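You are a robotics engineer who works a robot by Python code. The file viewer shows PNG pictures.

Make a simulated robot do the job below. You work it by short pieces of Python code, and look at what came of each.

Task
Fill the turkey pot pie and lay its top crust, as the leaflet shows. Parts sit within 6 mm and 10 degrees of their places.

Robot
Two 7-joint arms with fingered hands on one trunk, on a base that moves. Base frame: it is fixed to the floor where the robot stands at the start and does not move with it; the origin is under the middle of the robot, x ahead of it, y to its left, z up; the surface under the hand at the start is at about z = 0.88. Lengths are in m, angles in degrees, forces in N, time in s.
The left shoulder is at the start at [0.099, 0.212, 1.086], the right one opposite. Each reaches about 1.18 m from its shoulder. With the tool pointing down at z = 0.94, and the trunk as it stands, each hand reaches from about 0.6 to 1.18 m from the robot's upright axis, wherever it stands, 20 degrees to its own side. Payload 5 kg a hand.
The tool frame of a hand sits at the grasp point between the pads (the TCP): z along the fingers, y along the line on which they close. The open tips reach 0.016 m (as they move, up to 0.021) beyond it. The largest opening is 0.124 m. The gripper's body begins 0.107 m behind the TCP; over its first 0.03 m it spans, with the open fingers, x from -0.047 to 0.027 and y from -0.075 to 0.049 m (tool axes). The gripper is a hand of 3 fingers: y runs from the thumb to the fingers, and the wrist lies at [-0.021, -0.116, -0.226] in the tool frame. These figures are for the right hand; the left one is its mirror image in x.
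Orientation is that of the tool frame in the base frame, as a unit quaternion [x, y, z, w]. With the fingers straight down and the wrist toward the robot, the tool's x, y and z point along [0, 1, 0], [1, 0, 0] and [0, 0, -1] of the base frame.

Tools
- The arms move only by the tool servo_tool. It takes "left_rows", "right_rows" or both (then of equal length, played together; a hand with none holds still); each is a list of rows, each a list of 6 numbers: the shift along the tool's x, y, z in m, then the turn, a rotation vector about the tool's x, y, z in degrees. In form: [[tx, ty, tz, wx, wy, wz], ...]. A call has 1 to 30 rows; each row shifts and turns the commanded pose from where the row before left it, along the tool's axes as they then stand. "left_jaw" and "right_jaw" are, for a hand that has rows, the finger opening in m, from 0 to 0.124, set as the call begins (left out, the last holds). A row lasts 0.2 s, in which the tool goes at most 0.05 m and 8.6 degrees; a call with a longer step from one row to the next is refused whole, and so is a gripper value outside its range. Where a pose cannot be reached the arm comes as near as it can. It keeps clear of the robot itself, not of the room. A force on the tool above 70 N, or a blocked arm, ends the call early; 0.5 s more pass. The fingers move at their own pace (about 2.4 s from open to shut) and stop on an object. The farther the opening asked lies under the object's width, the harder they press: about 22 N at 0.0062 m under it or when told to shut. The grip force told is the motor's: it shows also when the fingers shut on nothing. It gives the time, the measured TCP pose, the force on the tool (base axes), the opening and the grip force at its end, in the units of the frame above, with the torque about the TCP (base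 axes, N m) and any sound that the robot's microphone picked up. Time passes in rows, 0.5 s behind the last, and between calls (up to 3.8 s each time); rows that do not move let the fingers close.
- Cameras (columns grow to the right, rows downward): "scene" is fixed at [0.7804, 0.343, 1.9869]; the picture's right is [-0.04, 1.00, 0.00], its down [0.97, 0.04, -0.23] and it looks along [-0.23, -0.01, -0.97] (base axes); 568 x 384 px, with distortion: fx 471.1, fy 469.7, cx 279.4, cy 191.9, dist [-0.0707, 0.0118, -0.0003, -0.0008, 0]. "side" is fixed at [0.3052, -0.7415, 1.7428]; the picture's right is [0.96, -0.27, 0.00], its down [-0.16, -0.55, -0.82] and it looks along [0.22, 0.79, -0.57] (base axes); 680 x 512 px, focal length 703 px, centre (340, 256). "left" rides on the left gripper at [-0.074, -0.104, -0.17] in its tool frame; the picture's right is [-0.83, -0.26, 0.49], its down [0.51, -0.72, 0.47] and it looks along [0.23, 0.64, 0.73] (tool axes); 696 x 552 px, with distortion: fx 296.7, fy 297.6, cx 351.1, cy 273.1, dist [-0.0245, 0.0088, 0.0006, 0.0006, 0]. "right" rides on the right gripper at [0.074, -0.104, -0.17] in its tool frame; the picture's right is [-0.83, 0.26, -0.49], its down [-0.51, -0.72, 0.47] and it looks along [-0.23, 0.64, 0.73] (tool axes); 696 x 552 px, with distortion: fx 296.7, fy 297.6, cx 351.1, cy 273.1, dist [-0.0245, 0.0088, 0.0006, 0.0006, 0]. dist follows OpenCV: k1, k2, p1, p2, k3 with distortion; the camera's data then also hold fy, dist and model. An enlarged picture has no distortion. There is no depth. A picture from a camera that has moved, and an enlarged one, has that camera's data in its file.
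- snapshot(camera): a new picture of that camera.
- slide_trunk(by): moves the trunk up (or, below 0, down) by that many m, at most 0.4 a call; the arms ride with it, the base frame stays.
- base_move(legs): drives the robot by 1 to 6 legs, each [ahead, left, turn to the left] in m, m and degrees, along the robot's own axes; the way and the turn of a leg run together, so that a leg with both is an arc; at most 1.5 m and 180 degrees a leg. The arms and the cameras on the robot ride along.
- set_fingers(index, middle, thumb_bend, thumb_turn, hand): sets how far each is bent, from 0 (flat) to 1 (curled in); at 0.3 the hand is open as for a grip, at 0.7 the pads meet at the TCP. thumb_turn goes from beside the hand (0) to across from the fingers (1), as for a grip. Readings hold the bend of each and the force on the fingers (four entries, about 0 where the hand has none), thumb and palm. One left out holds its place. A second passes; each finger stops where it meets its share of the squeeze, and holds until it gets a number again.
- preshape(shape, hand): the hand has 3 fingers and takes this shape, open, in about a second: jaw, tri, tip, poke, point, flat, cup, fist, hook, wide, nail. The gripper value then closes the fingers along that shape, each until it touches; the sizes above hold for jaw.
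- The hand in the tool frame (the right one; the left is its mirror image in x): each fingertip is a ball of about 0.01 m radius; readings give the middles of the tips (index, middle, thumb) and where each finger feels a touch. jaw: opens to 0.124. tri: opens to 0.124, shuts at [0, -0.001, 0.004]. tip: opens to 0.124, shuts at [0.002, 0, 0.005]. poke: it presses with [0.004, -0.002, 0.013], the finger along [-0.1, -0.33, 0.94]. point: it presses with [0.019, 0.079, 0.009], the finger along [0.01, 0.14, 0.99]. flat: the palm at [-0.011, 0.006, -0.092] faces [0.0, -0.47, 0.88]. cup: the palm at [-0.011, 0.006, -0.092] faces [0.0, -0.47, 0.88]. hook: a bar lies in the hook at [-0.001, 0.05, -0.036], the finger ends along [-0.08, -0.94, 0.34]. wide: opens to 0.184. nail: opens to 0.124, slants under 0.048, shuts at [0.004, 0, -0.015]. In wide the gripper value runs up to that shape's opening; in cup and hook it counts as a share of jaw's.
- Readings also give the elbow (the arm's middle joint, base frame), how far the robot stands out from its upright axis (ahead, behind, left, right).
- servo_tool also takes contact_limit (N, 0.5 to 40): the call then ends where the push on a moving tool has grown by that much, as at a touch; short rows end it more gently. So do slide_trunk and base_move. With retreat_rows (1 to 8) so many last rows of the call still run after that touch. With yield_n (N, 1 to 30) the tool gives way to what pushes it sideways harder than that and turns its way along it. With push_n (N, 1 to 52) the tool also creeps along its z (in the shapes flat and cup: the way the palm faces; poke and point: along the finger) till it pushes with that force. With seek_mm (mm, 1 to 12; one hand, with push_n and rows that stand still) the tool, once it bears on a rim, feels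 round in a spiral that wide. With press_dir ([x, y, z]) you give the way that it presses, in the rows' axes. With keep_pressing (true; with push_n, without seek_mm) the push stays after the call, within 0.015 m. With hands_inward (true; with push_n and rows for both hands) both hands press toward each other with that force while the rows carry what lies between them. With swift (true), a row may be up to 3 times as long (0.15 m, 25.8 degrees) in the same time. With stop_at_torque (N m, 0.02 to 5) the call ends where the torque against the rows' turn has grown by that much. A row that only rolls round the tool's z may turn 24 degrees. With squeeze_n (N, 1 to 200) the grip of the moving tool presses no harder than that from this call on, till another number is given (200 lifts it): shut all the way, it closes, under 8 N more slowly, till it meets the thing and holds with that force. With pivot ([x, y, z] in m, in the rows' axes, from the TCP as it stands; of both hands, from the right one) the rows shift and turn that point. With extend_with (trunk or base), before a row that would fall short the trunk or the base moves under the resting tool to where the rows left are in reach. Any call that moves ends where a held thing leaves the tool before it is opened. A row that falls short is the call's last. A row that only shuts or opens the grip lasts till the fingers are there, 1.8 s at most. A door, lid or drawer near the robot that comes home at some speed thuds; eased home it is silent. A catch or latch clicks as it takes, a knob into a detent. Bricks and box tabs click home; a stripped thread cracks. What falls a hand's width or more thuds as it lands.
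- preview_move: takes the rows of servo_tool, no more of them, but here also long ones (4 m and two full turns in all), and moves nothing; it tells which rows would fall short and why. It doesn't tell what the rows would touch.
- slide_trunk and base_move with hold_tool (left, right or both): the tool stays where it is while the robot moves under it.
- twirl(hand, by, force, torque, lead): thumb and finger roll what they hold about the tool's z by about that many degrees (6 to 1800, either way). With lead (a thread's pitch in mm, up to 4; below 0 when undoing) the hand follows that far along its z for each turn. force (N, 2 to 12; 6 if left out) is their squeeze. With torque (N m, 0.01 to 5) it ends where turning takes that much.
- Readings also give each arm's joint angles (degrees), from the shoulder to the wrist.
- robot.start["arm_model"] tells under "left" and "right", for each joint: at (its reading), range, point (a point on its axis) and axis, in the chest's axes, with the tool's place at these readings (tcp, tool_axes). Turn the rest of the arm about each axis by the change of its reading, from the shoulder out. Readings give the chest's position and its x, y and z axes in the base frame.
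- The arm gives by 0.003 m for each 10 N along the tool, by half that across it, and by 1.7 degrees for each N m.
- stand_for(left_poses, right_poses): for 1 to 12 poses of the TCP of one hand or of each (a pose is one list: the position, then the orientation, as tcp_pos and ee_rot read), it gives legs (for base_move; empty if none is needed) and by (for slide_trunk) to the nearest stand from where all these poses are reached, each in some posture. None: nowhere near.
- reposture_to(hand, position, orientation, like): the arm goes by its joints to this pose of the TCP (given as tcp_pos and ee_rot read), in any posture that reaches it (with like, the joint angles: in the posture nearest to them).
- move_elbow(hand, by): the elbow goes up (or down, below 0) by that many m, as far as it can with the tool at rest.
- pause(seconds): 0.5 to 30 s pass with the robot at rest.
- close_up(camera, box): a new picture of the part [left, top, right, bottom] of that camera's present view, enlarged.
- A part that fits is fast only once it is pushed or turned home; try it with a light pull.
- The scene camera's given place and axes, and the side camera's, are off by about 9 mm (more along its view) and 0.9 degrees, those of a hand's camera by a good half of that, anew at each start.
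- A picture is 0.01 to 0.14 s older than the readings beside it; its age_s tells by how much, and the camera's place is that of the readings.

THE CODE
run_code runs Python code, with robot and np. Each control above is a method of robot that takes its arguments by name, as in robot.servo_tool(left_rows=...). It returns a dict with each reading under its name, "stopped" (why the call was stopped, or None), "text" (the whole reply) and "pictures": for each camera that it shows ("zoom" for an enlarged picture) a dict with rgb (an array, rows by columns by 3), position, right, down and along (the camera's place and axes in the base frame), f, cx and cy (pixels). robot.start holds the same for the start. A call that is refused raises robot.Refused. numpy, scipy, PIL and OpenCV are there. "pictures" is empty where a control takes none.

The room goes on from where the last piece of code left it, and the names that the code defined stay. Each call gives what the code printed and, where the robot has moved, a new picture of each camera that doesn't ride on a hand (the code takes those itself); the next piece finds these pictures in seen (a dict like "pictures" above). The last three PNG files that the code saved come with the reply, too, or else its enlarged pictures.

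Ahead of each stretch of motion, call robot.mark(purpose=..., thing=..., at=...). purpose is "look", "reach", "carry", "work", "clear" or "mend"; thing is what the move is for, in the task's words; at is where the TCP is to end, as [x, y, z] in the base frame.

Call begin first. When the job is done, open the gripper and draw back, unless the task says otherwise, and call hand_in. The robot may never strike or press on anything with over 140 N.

Request:
begin()

```text
The code runs in /workdir/runs/start0.
time: 0.0
left_tcp_pos: [0.3986, 0.5406, 1.1174]
left_ee_rot: [0.707, 0.707, 0.0, 0.0]
left_wrist_force: [0.4, 0.5, 0.4]
left_ft_torque: [0.01, 0.0, 0.03]
left_grip_width: 0.1236
left_gripper_force: 0.1
left_shape: jaw
left_bend: [0.3, 0.3, 0.3, 0.97]
left_finger forces: [0.1, 0.0, 0.0, 0.1, 0.0, 0.0]
left_fingertips: [[-0.0088, 0.0714, 0.004], [0.0164, 0.0716, 0.0053], [-0.0007, -0.0721, 0.0019]]
left_joint angles: [17.3, 71.7, 77.0, 127.6, 93.9, -111.8, 21.2]
left_elbow: [0.0678, 0.6762, 0.9738]
right_tcp_pos: [0.5992, 0.0459, 1.1384]
right_ee_rot: [0.707, 0.707, 0.0, 0.001]
right_wrist_force: [0.4, 0.0, 1.0]
right_ft_torque: [-0.02, 0.03, -0.01]
right_grip_width: 0.1237
right_gripper_force: 0.1
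right_shape: jaw
right_bend: [0.3, 0.3, 0.3, 0.97]
right_finger forces: [0.0, 0.0, 0.1, 0.1, 0.1, 0.1]
right_fingertips: [[0.0093, 0.0716, 0.0044], [-0.0163, 0.0719, 0.0052], [-0.0004, -0.0719, 0.0019]]
right_joint angles: [136.2, 23.7, -62.1, 119.0, 74.7, -115.2, 85.8]
right_elbow: [0.5417, -0.373, 1.1808]
trunk travel left (down, up): [-0.275, 0.288]
robot x, y, heading: [0.0018, -0.0027, 0.1]
stands out: [0.695, 0.297, 0.754, 0.461]
chest position: [0.0831, 0.0004, 1.0981]
chest axes: [[0.8074, 0.0, -0.59], [0.0, 1.0, 0.0], [0.59, 0.0, 0.8074]]
at 0 s; pictures: scene, side
```

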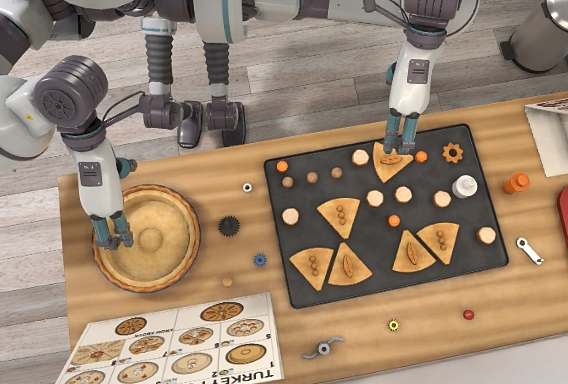

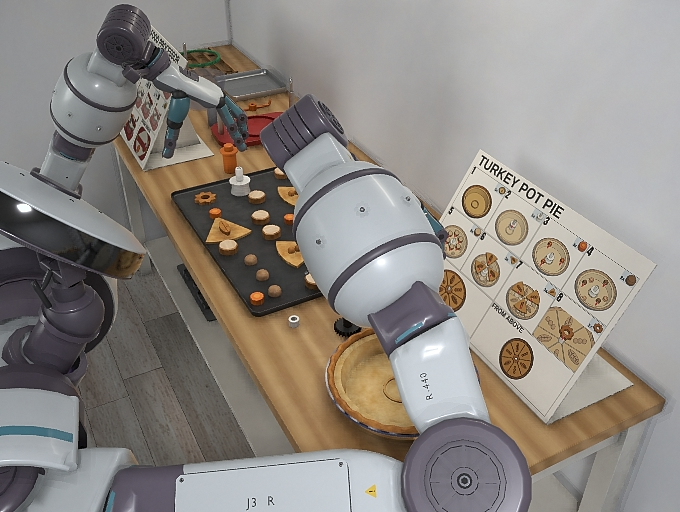

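```python
from PIL import Image
import cv2
def save(p,name,scale=1):
    im=Image.fromarray(p['rgb'] if isinstance(p,dict) else p)
    if scale!=1: im=im.resize((int(im.width*scale),int(im.height*scale)),Image.LANCZOS)
    im.save(name)
r=robot.close_up(camera='side',box=[420,140,670,430])
print(r['text'])
z=r['pictures']['zoom']; print(z.keys(), z['rgb'].shape)
save(z,'a.png')
r=robot.close_up(camera='scene',box=[50,280,300,384])
z=r['pictures']['zoom'];save(z['rgb'][::-1,::-1].copy(),'b.png')
r=robot.close_up(camera='scene',box=[255,115,525,315])
z=r['pictures']['zoom'];save(z,'c.png')
print(robot.start.keys())
```

```text
1.77 times; it has an f, cx and cy of its own
dict_keys(['position', 'right', 'down', 'along', 'f', 'cx', 'cy', 'age_s', 'rgb']) (512, 680, 3)
dict_keys(['stopped', 'text', 'time', 'left_tcp_pos', 'left_ee_rot', 'left_wrist_force', 'left_ft_torque', 'left_grip_width', 'left_gripper_force', 'left_shape', 'left_bend', 'left_finger forces', 'left_fingertips', 'left_joint angles', 'left_elbow', 'right_tcp_pos', 'right_ee_rot', 'right_wrist_force', 'right_ft_torque', 'right_grip_width', 'right_gripper_force', 'right_shape', 'right_bend', 'right_finger forces', 'right_fingertips', 'right_joint angles', 'right_elbow', 'trunk travel left (down, up)', 'robot x, y, heading', 'stands out', 'chest position', 'chest axes', 'pictures', 'arm_model'])
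at 0 s; pictures: a.png, b.png, c.png
```

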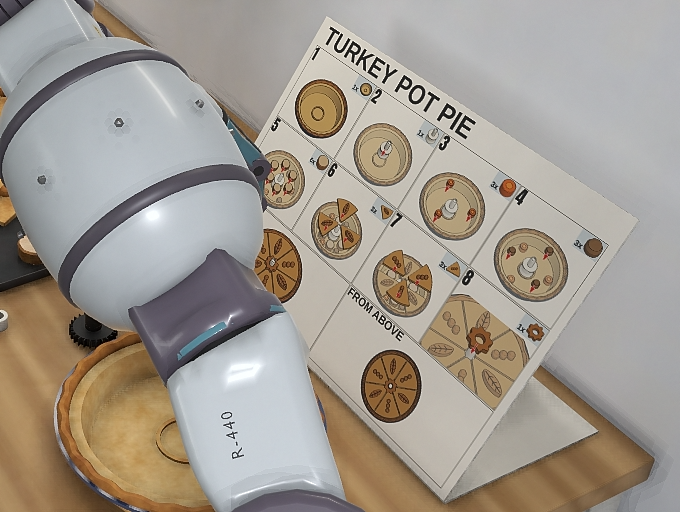

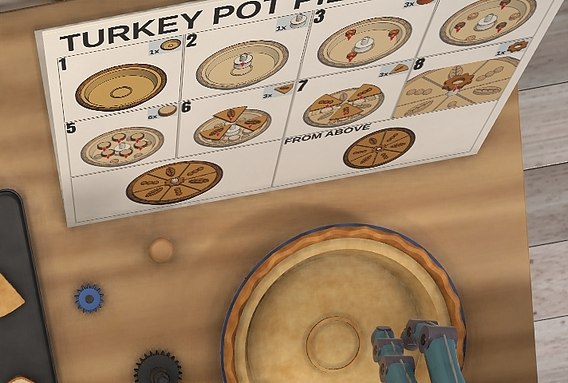

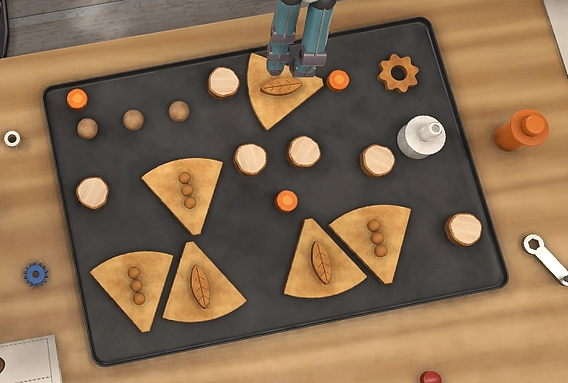

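```python
def zoom(cam,box):
    return robot.close_up(camera=cam,box=list(box))['pictures']['zoom']
z=zoom('side',[450,165,565,252]);save(z,'a.png',1.5)
z=zoom('side',[525,210,650,315]);save(z,'b.png',1.5)
z=zoom('side',[430,215,555,325]);save(z,'c.png',1.5)
```

```text
at 0 s; pictures: a.png, b.png, c.png
```

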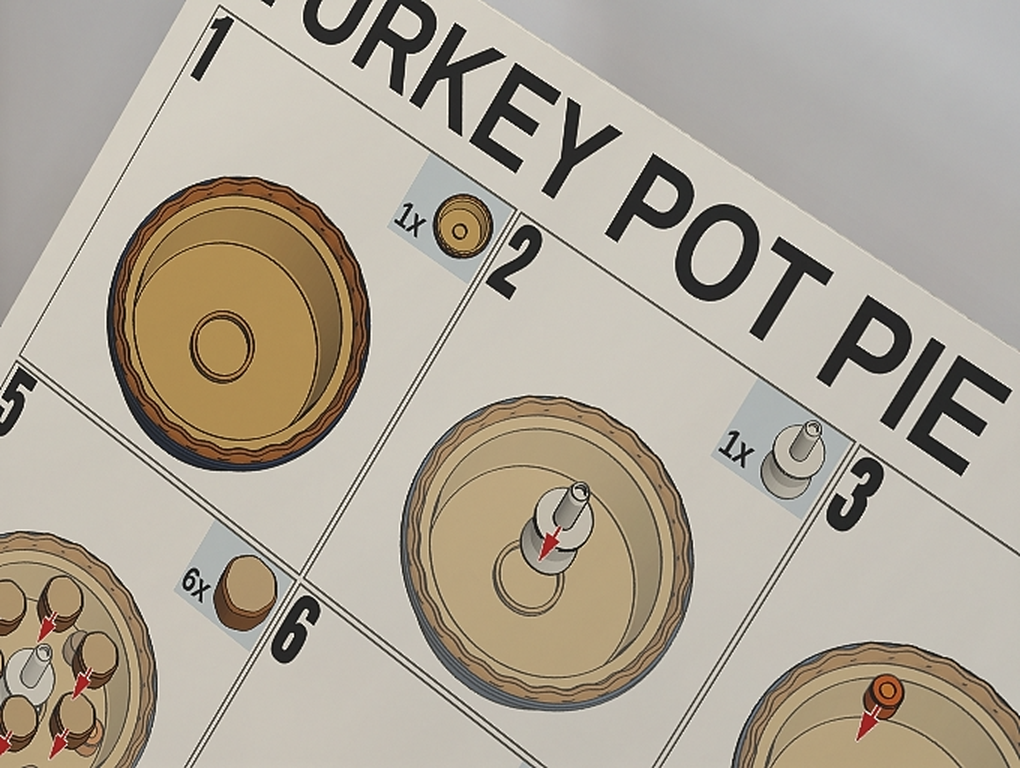

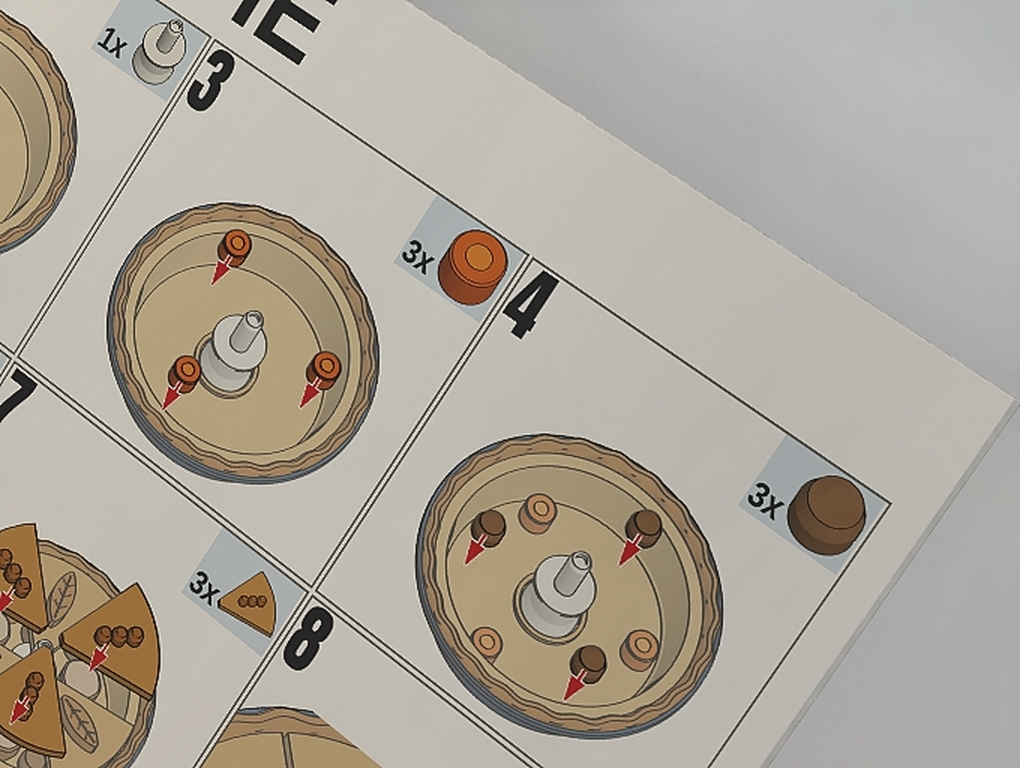

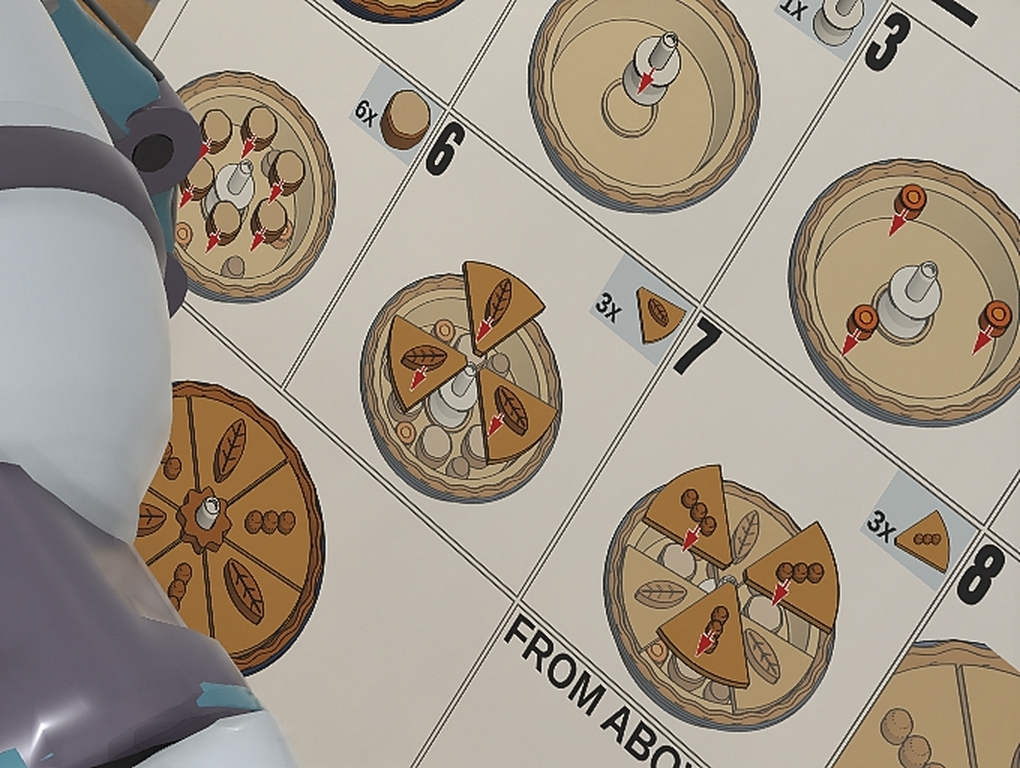

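```python
z=zoom('side',[490,280,615,385]);save(z,'a.png',1.5)
z=zoom('scene',[160,285,285,384]);save(z['rgb'][::-1,::-1].copy(),'b.png',2)
z=zoom('scene',[55,295,180,384]);save(z['rgb'][::-1,::-1].copy(),'c.png',2)
```

```text
at 0 s; pictures: a.png, b.png, c.png
```

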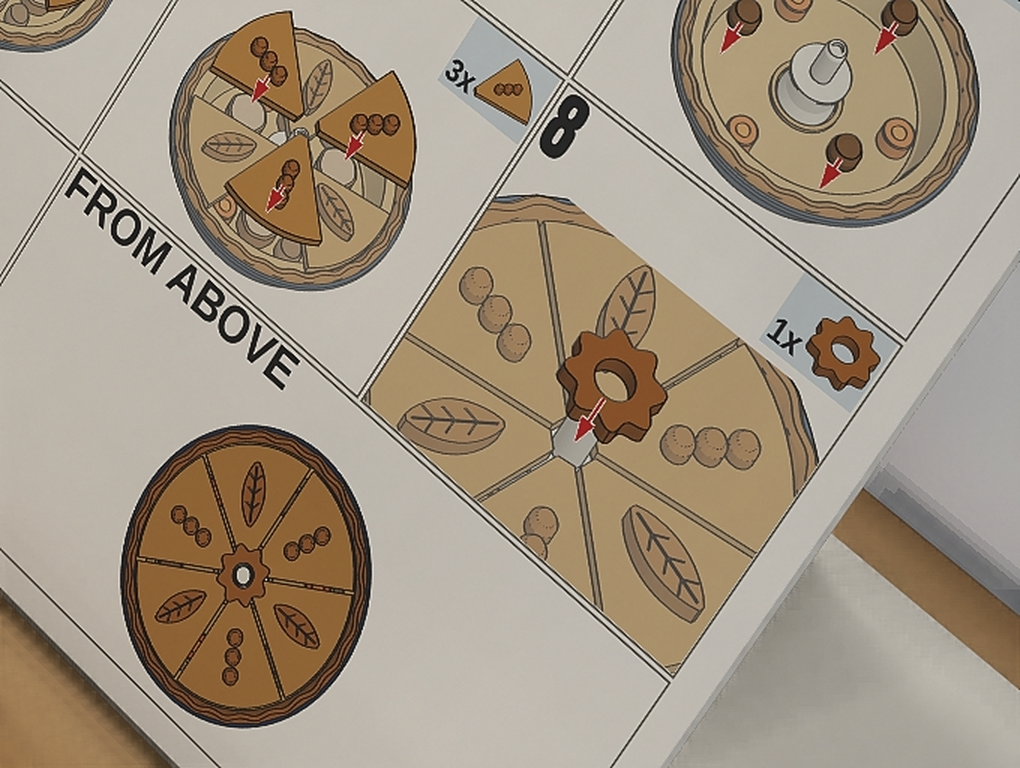

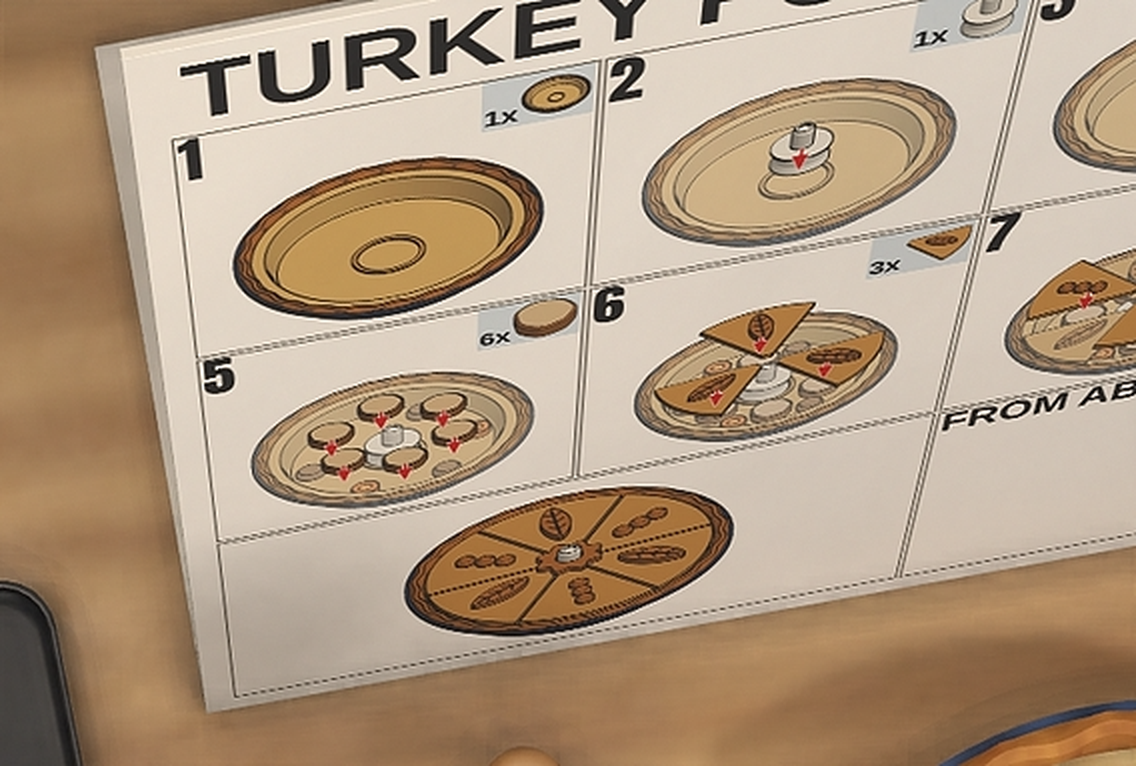

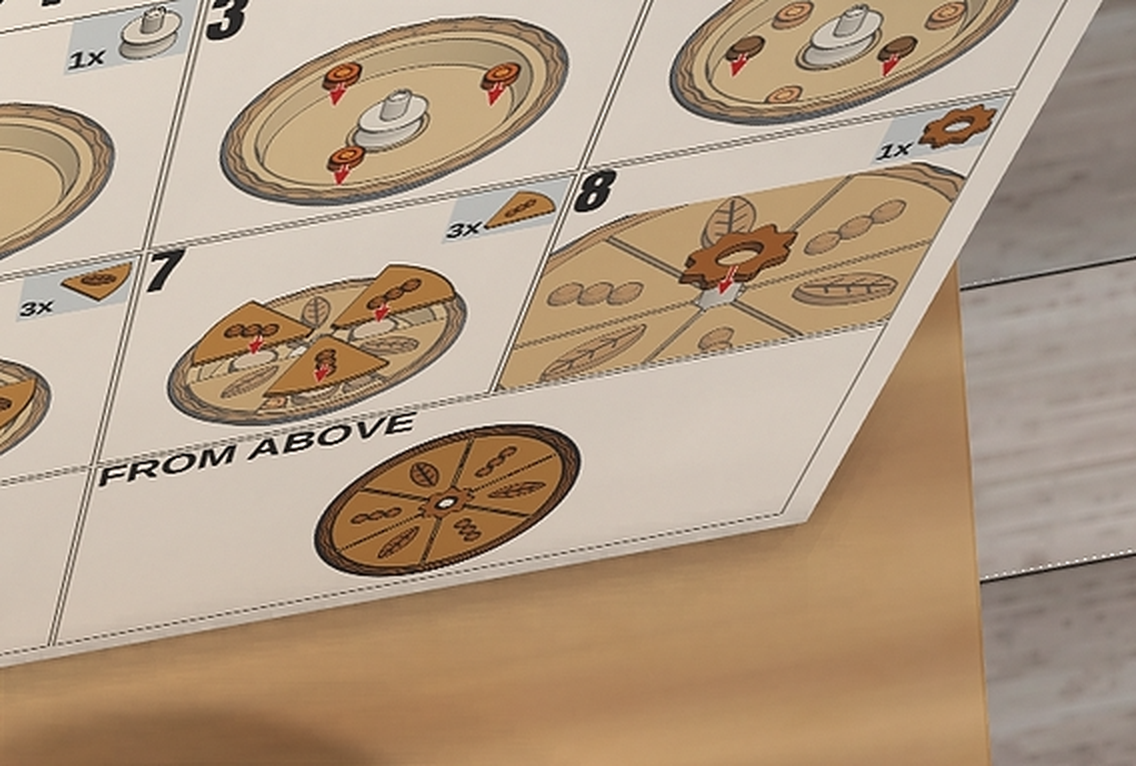

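```python
pl=robot.snapshot(camera='left')['pictures']['left']; pr=robot.snapshot(camera='right')['pictures']['right']
save(pl,'a.png',1.5);save(pr,'b.png',1.5)
for p in (pl,pr,robot.start['pictures']['scene'],robot.start['pictures']['side']): print({k:v for k,v in p.items() if k!='rgb'})
print(robot.start['arm_model'])
```

```text
{'position': array([0.2948, 0.4676, 1.2888]), 'right': array([-0.2618, -0.8301, -0.4924]), 'down': array([-0.7229,  0.5067, -0.4698]), 'along': array([ 0.6394,  0.2329, -0.7327]), 'f': 296.7, 'cx': 351.1, 'cy': 273.1, 'fy': 297.6, 'dist': array([-0.0245,  0.0088,  0.0006,  0.0006,  0.    ]), 'model': 'radial', 'age_s': 0.028}
{'position': array([0.4937, 0.1201, 1.3081]), 'right': array([ 0.2601, -0.8308,  0.4921]), 'down': array([-0.721 , -0.5061, -0.4734]), 'along': array([ 0.6424, -0.2317, -0.7306]), 'f': 296.7, 'cx': 351.1, 'cy': 273.1, 'fy': 297.6, 'dist': array([-0.0245,  0.0088,  0.0006,  0.0006,  0.    ]), 'model': 'radial', 'age_s': 0.017}
{'position': array([0.7804, 0.343 , 1.9869]), 'right': array([-0.0369,  0.9993,  0.    ]), 'down': array([ 0.9726,  0.0359, -0.2297]), 'along': array([-0.2295, -0.0085, -0.9733]), 'f': 471.1, 'cx': 279.4, 'cy': 191.9, 'fy': 469.7, 'dist': array([-0.0707,  0.0118, -0.0003, -0.0008,  0.    ]), 'model': 'radial', 'age_s': 0.033}
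{'position': array([ 0.3052, -0.7415,  1.7428]), 'right': array([ 0.9617, -0.2741,  0.    ]), 'down': array([-0.1573, -0.5518, -0.819 ]), 'along': array([ 0.2245,  0.7876, -0.5738]), 'f': 703.4, 'cx': 340.0, 'cy': 256.0, 'age_s': 0.023}
{'left': {'at': [17.33, 71.68, 77.01, 127.56, 93.91, -111.85, 21.21], 'range': [[-66.0, 170.0], [-23.0, 147.0], [-147.0, 147.0], [2.0, 144.0], [-164.0, 164.0], [-115.0, 115.0], [-172.0, 172.0]], 'point': [[0.02, 0.1279, 0.0], [0.02, 0.2117, 0.0], [0.0334, 0.348, -0.0431], [0.0626, 0.6769, -0.1094], [0.049, 0.6632, 0.0351], [0.0174, 0.5623, 0.3162], [0.07, 0.5623, 0.3002]], 'axis': [[0.0, -1.0, 0.0], [0.9546, 0.0, 0.298], [-0.0936, -0.9493, 0.3], [0.9937, -0.0707, 0.0866], [0.1054, 0.3359, -0.936], [-0.1047, -0.9322, -0.3463], [-0.9571, -0.0001, 0.2897]], 'slides': [False, False, False, False, False, False, False], 'tcp': [0.2439, 0.541, 0.2024], 'tool_axes': [[-0.0001, 1.0, 0.0001], [0.8074, 0.0, 0.59], [0.59, 0.0001, -0.8074]]}, 'right': {'at': [136.23, 23.73, -62.08, 119.04, 74.65, -115.17, 85.76], 'range': [[-66.0, 170.0], [-23.0, 147.0], [-147.0, 147.0], [2.0, 144.0], [-164.0, 164.0], [-115.0, 115.0], [-172.0, 172.0]], 'point': [[0.02, -0.128, 0.0], [0.02, -0.2117, 0.0], [0.1109, -0.2695, 0.0949], [0.3196, -0.3752, 0.3371], [0.2831, -0.2462, 0.3944], [0.1666, 0.0248, 0.4505], [0.2193, 0.0248, 0.4347]], 'axis': [[0.0, -1.0, 0.0], [0.7221, 0.0, -0.6918], [0.6333, -0.4025, 0.6611], [-0.7684, -0.4287, 0.4751], [-0.3879, 0.9025, 0.1869], [0.2874, -0.0742, 0.9549], [0.9576, 0.0001, -0.2882]], 'slides': [False, False, False, False, False, False, False], 'tcp': [0.3933, 0.0462, 0.3371], 'tool_axes': [[0.0, 1.0, 0.0003], [0.8065, -0.0001, 0.5913], [0.5913, 0.0002, -0.8065]]}}
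at 0 s; pictures: a.png, b.png
```

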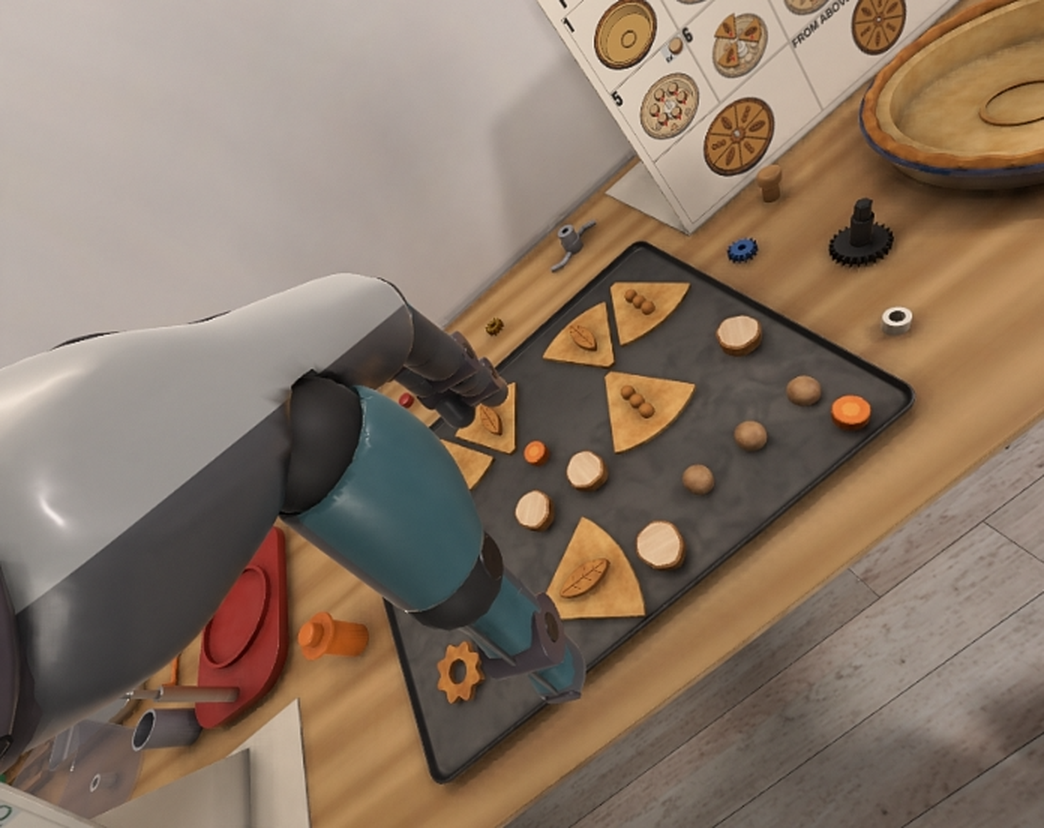

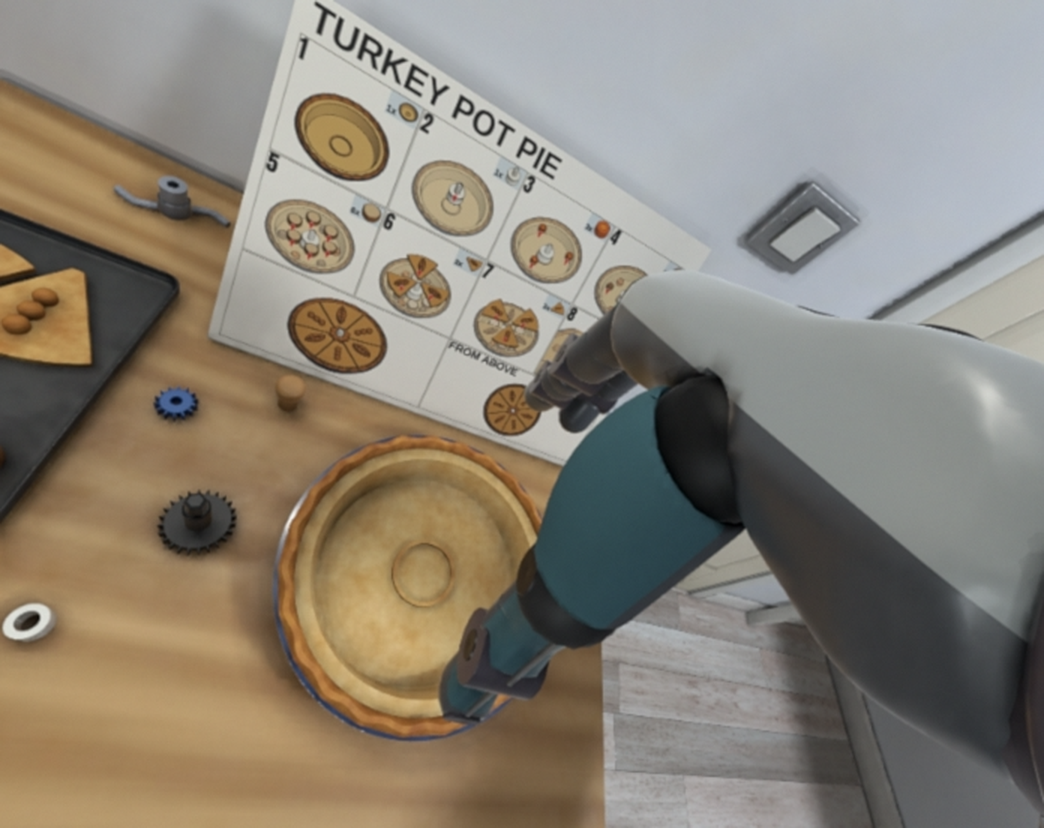

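```python
from scipy.spatial.transform import Rotation as Rot
from scipy.optimize import least_squares
def camR(p): return np.array([p['right'],p['down'],p['along']],float)
def camK(p): return np.array([[p['f'],0,p['cx']],[0,p.get('fy',p['f']),p['cy']],[0,0,1.]])
def camD(p): return np.array(p.get('dist',np.zeros(5)),float)
def proj(p,X):
    X=np.atleast_2d(np.array(X,float)); c=(X-p['position'])@camR(p).T
    x=c[:,0]/c[:,2];y=c[:,1]/c[:,2];k1,k2,p1,p2,k3=camD(p);r2=x*x+y*y
    g=1+k1*r2+k2*r2**2+k3*r2**3
    xd=x*g+2*p1*x*y+p2*(r2+2*x*x);yd=y*g+p1*(r2+2*y*y)+2*p2*x*y
    K=camK(p);return np.c_[K[0,0]*xd+K[0,2],K[1,1]*yd+K[1,2]]
def ray(p,uv):
    uv=np.atleast_2d(np.array(uv,float))
    n=cv2.undistortPointsIter(uv.reshape(-1,1,2),camK(p),camD(p),None,None,(3,50,1e-10)).reshape(-1,2)
    d=np.c_[n,np.ones(len(n))]@camR(p);return d/np.linalg.norm(d,axis=1,keepdims=True)
def onz(p,uv,z):
    d=ray(p,uv);return p['position']+d*((z-p['position'][2])/d[:,2])[:,None]
def tri(obs):
    A=np.zeros((3,3));b=np.zeros(3)
    for p,uv in obs:
        d=ray(p,uv)[0];M=np.eye(3)-np.outer(d,d);A+=M;b+=M@p['position']
    X=np.linalg.solve(A,b);return X,[np.round(proj(p,X)[0]-uv,1) for p,uv in obs]
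S0=robot.start['pictures']['scene'];D0=robot.start['pictures']['side']
z=zoom('side',[420,140,670,430]);print({k:v for k,v in z.items() if k!='rgb'})
z2=zoom('scene',[160,285,285,384]);print({k:v for k,v in z2.items() if k!='rgb'})
z3=zoom('right',[130,0,480,320]);print({k:v for k,v in z3.items() if k!='rgb'})
save(z,'a.png',2);save(z3,'b.png',1.5)
zside=z
```

```text
{'position': array([ 0.3052, -0.7415,  1.7428]), 'right': array([ 0.9617, -0.2741,  0.    ]), 'down': array([-0.1573, -0.5518, -0.819 ]), 'along': array([ 0.2245,  0.7876, -0.5738]), 'f': 1241.8, 'cx': 79.7, 'cy': 204.8, 'age_s': 0.023}
{'position': array([0.7804, 0.343 , 1.9869]), 'right': array([-0.0369,  0.9993,  0.    ]), 'down': array([ 0.9726,  0.0359, -0.2297]), 'along': array([-0.2295, -0.0085, -0.9733]), 'f': 1765.3, 'cx': 500.3, 'cy': -351.0, 'age_s': 0.033}
{'position': array([0.4937, 0.1201, 1.3081]), 'right': array([ 0.2601, -0.8308,  0.4921]), 'down': array([-0.721 , -0.5061, -0.4734]), 'along': array([ 0.6424, -0.2317, -0.7306]), 'f': 501.3, 'cx': 428.0, 'cy': 469.3, 'age_s': 0.017}
at 0 s; pictures: a.png, b.png
```

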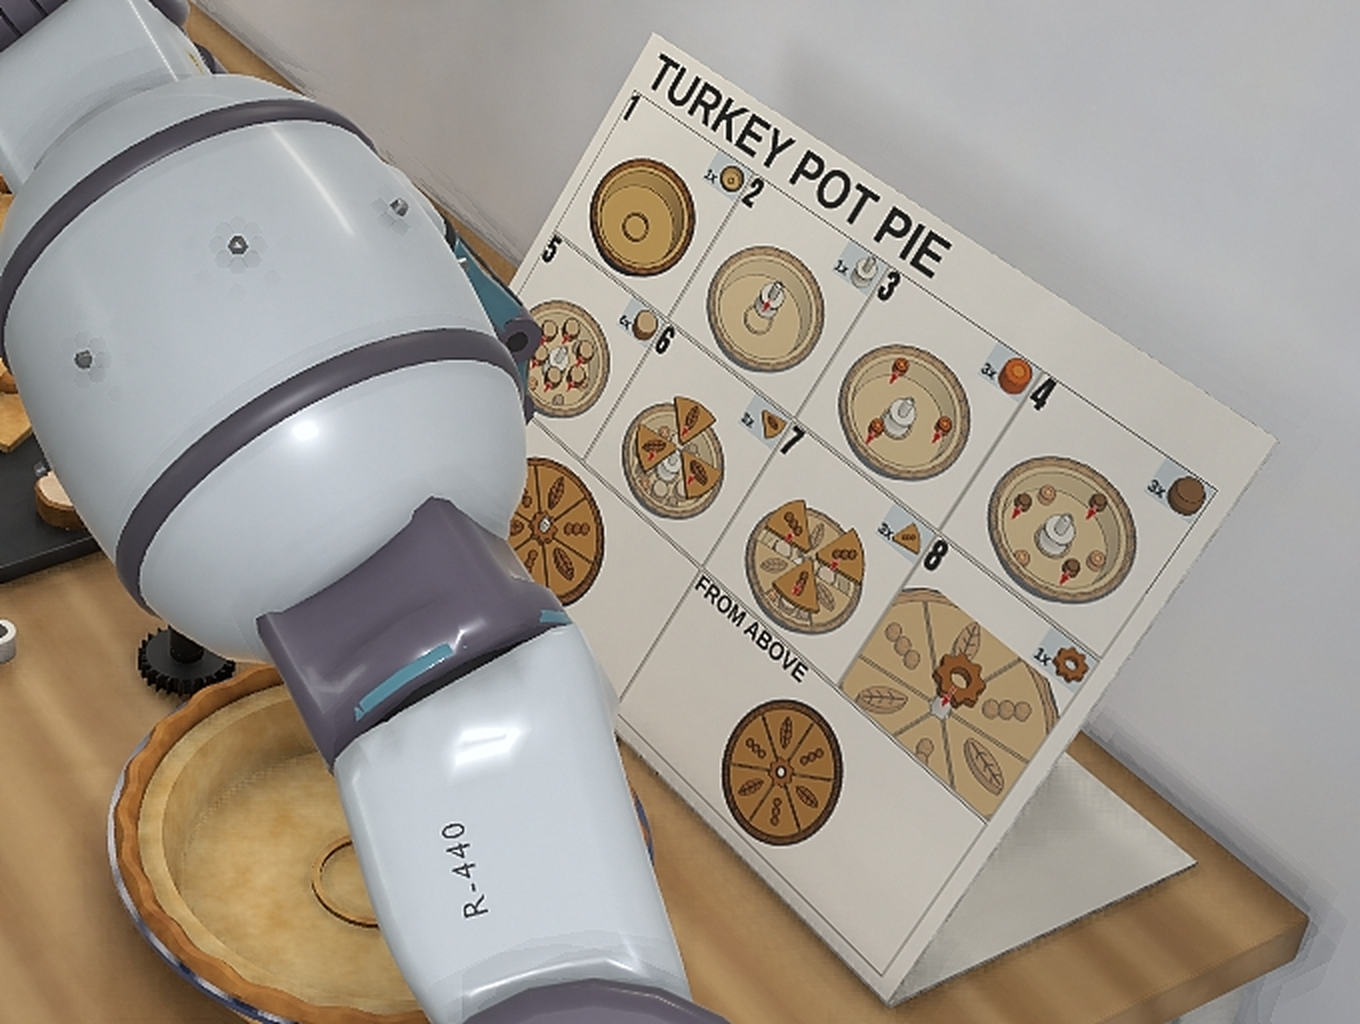

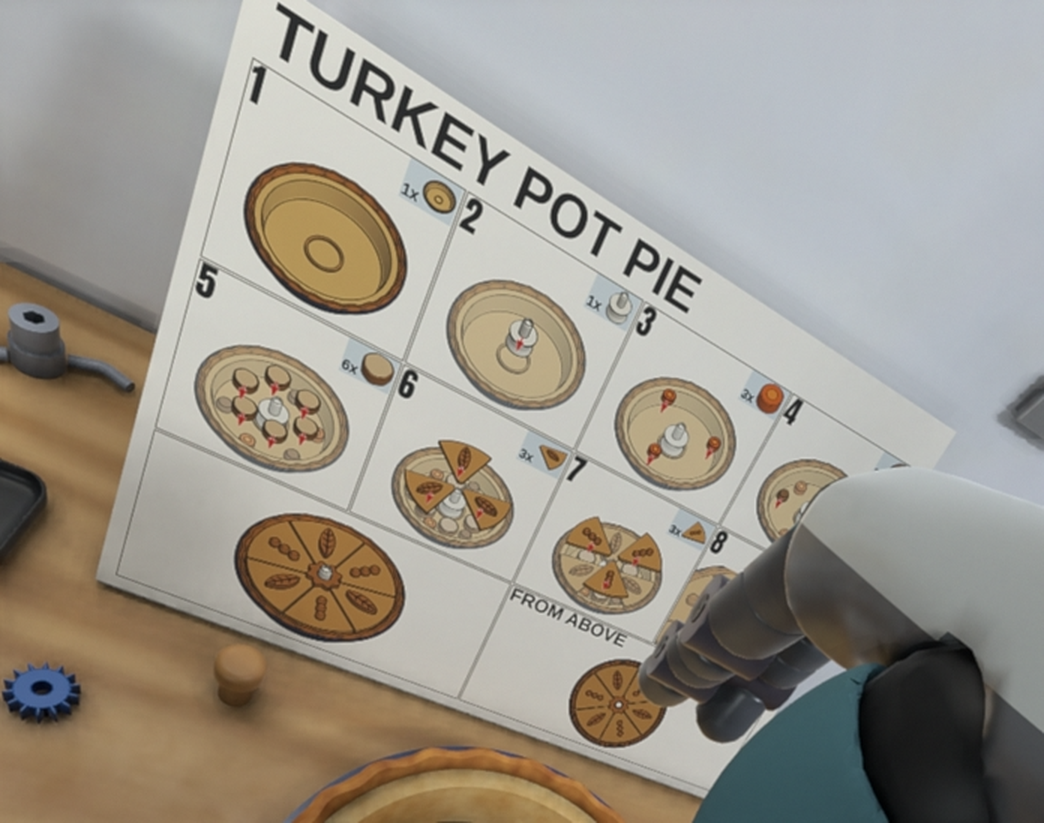

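```python
def sc(uv,s): return (np.array(uv,float)+0.5)/s-0.5
TL,e=tri([(zside,sc((635,91),2)),(z3,sc((254,60),1.5))]);print(TL,e)
BM,e=tri([(zside,sc((622,701),2)),(z3,sc((461,698),1.5))]);print(BM,e)
obs=[((0,0),(635,91)),((1,0),(1216,489)),((1,1),(882,974)),((.5,1),(622,701)),((.5,0),(880,259))]
obs=obs[:4]
def model(x,ab):
    R=Rot.from_rotvec(x[3:6]).as_matrix();return x[:3]+R[:,0]*ab[0]*x[6]+R[:,1]*ab[1]*x[7]
def res(x):
    r=[proj(zside,model(x,ab))[0]-sc(uv,2) for ab,uv in obs]
    return np.r_[np.concatenate(r),(np.linalg.norm(x[:3]-zside['position'])-np.linalg.norm(TL-zside['position']))*1000]
R0=np.array([[0.1,-1,0],[-0.3,0,-1],[0,0,0]],float);R0[0]/=np.linalg.norm(R0[0]);R0[1]-=R0[0]*(R0[0]@R0[1]);R0[1]/=np.linalg.norm(R0[1]);R0[2]=np.cross(R0[0],R0[1])
s=least_squares(res,np.r_[TL,Rot.from_matrix(R0.T).as_rotvec(),.4,.3]);LX=s.x;print(LX,s.fun, Rot.from_rotvec(LX[3:6]).as_matrix())
def panel(a0,b0,a1,b1,cam='side',N=1000,X=None):
    X=LX if X is None else X
    cs=np.array([model(X,ab) for ab in [(a0,b0),(a1,b0),(a1,b1),(a0,b1)]])
    base={'side':D0,'scene':S0}[cam]
    uv=proj(base,cs);bx=[uv[:,0].min(),uv[:,1].min(),uv[:,0].max(),uv[:,1].max()]
    z=zoom(cam,[int(round(v)) for v in bx])
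    w=(a1-a0)*X[6];h=(b1-b0)*X[7];M=int(N*h/w)
    H=cv2.getPerspectiveTransform(np.float32([[0,0],[N,0],[N,M],[0,M]]),np.float32(proj(z,cs)))
    return cv2.warpPerspective(z['rgb'],H,(N,M),flags=cv2.INTER_CUBIC|cv2.WARP_INVERSE_MAP)
save(panel(-.02,-.02,1.02,1.02),'a.png')
save(panel(.5,0,.75,.36),'b.png')
save(panel(.75,0,1,.36),'c.png')
```

```text
[0.87833083 0.33635032 1.11309214] [array([-0.4,  2.6]), array([-0.5, -5.4])]
[0.78735958 0.10712356 0.89351547] [array([-4. ,  3.3]), array([ 2.4, -4.9])]
[ 0.87984903  0.33718295  1.11590781 -1.70525077  1.42062231 -0.85661843
  0.41584305  0.25689642] [ 8.95333924e-01 -2.20389687e-01 -7.84407281e-01  5.27303583e-02
  1.44230326e+00  2.62527815e-02 -1.52592638e+00  1.12281827e-01
  1.45483625e-08] [[ 0.16219526 -0.48878493  0.85719425]
 [-0.98623239 -0.10866787  0.12464736]
 [ 0.03222372 -0.86560995 -0.49968094]]
at 0 s; pictures: a.png, b.png, c.png
```

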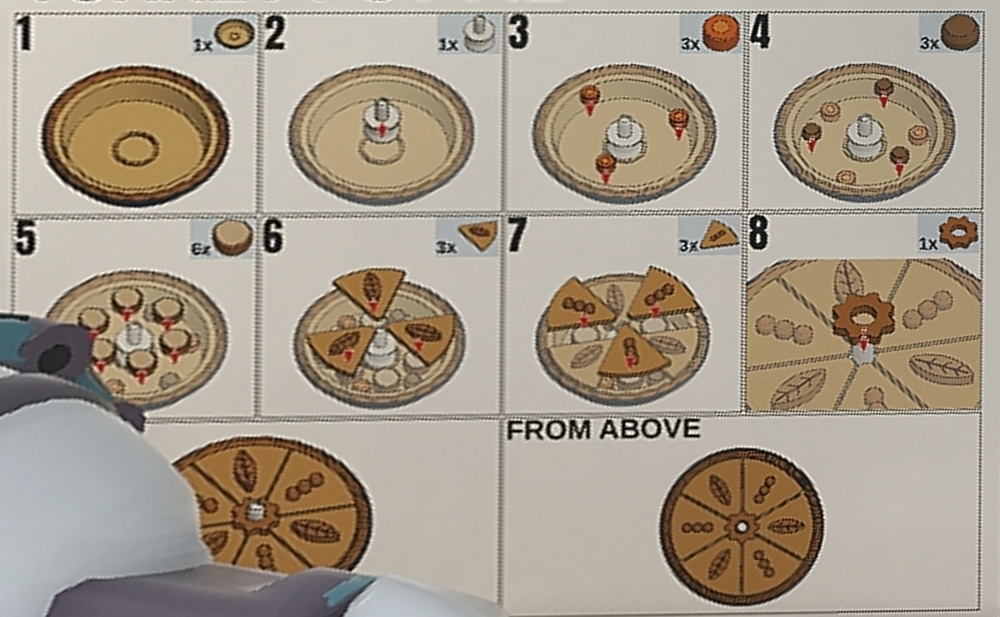

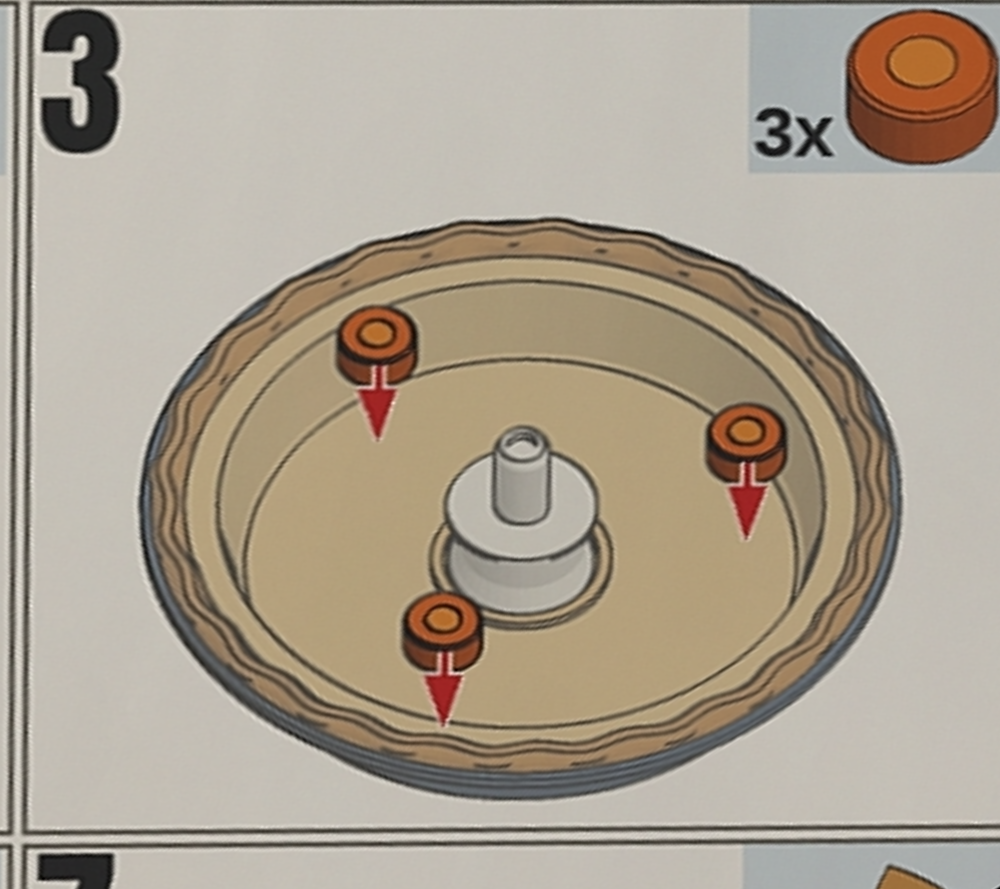

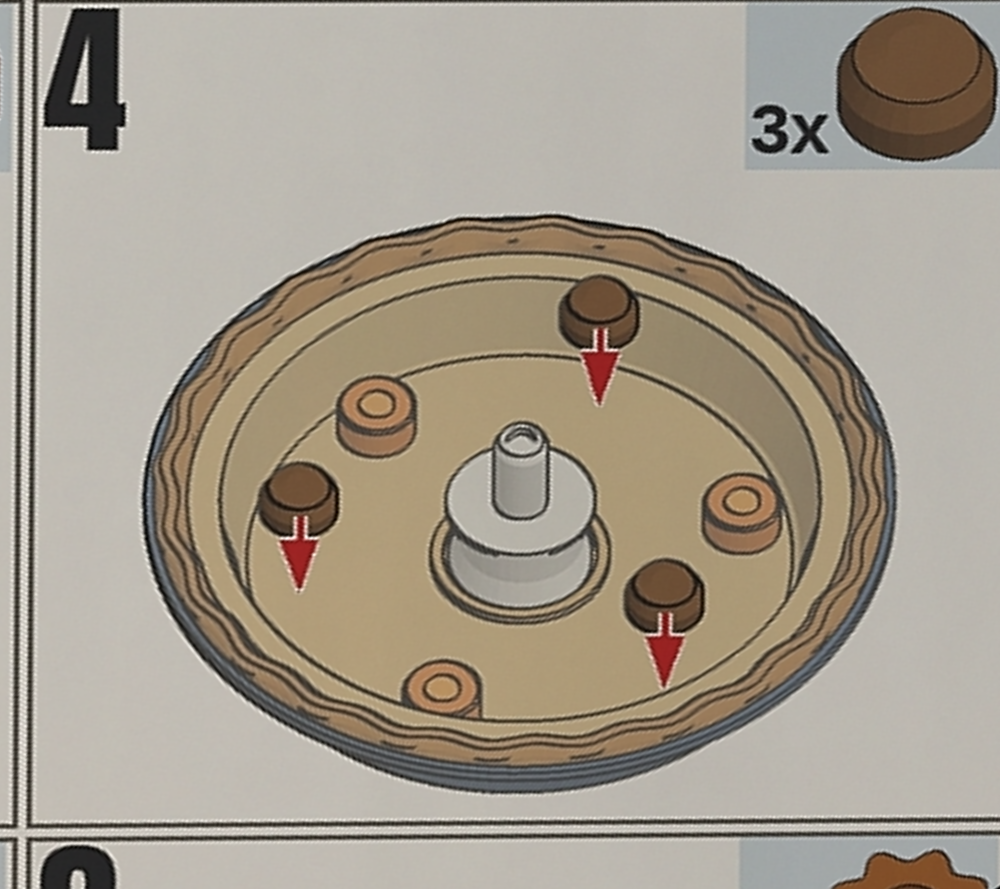

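```python
P3=panel(.5,0,.75,.36);P4=panel(.75,0,1,.36)
P5=panel(0,.33,.25,.69);P6=panel(.25,.33,.5,.69);P7=panel(.5,.33,.75,.69)
save(P5,'a.png');save(P6,'b.png');save(P7,'c.png')
```

```text
at 0 s; pictures: a.png, b.png, c.png
```

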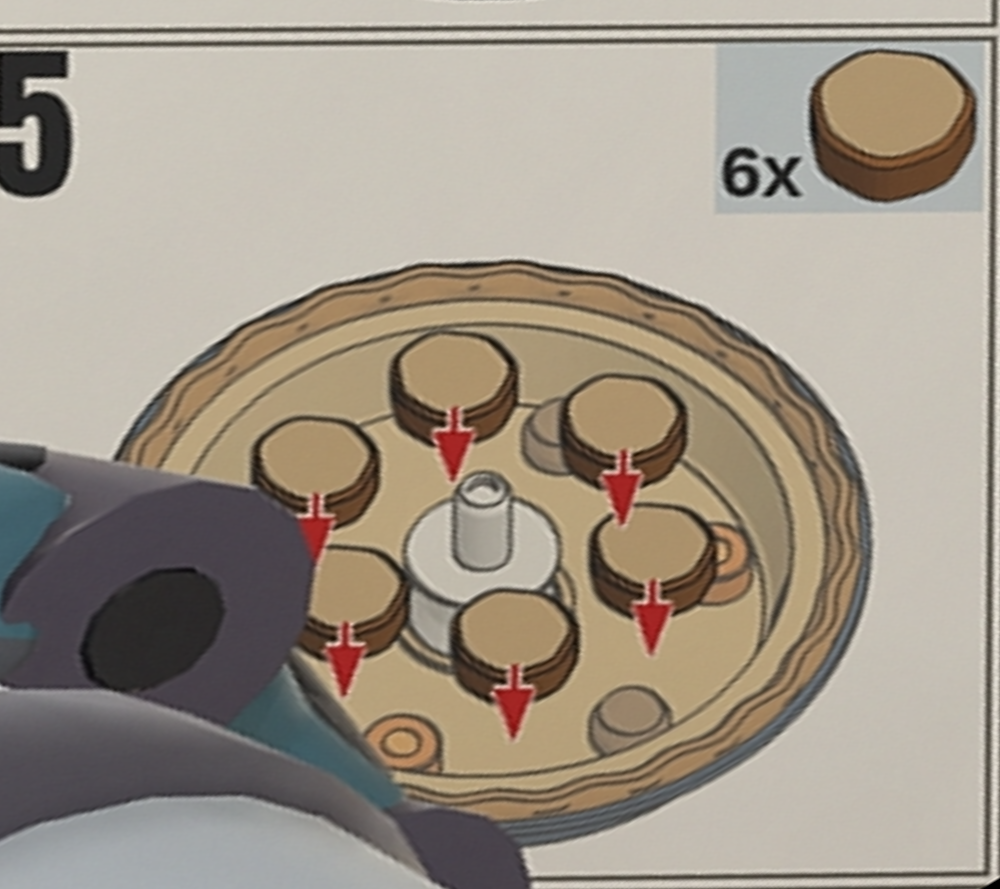

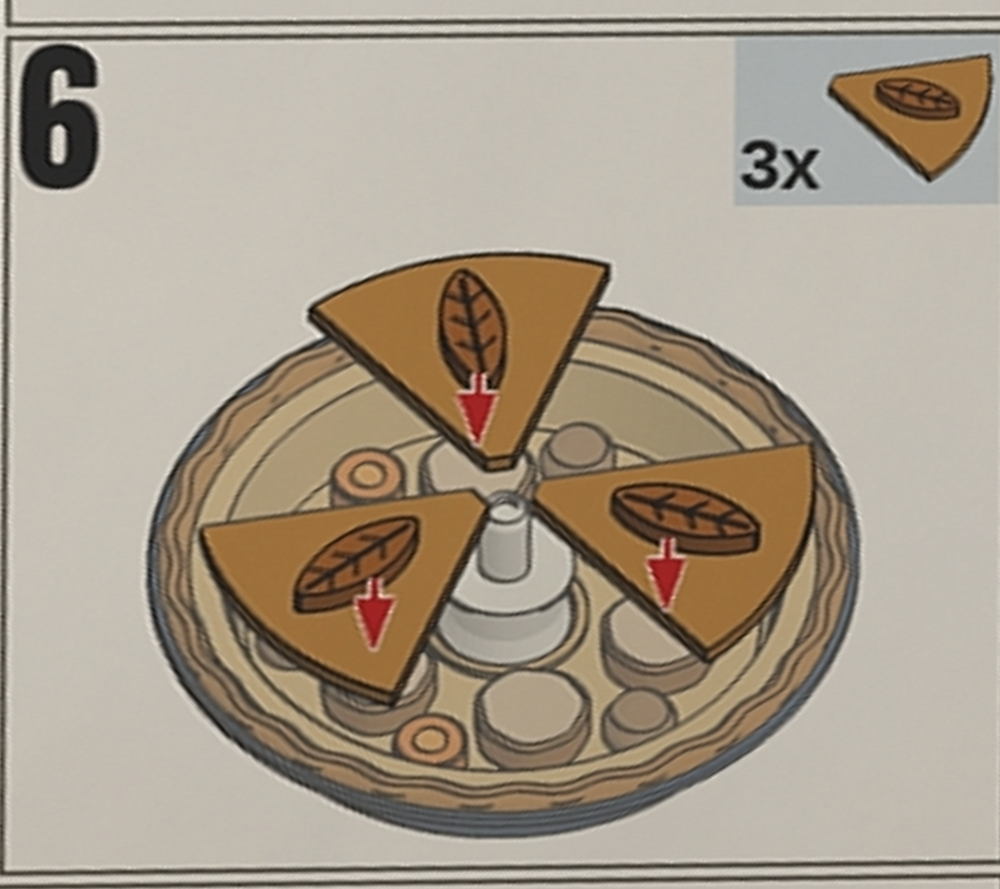

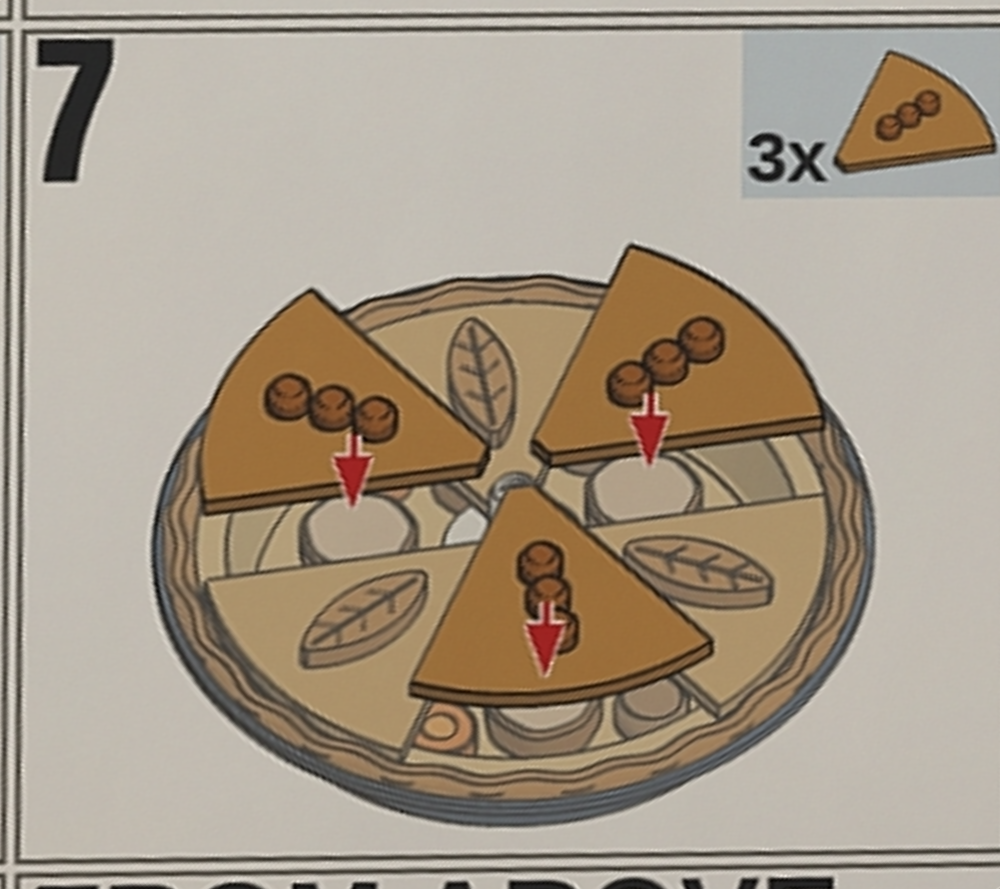

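```python
P2=panel(.25,0,.5,.36);P8=panel(.75,.33,1,.69);PA=panel(.63,.68,.88,1.02)
save(P2,'a.png');save(P8,'b.png');save(PA,'c.png')
```

```text
at 0 s; pictures: a.png, b.png, c.png
```

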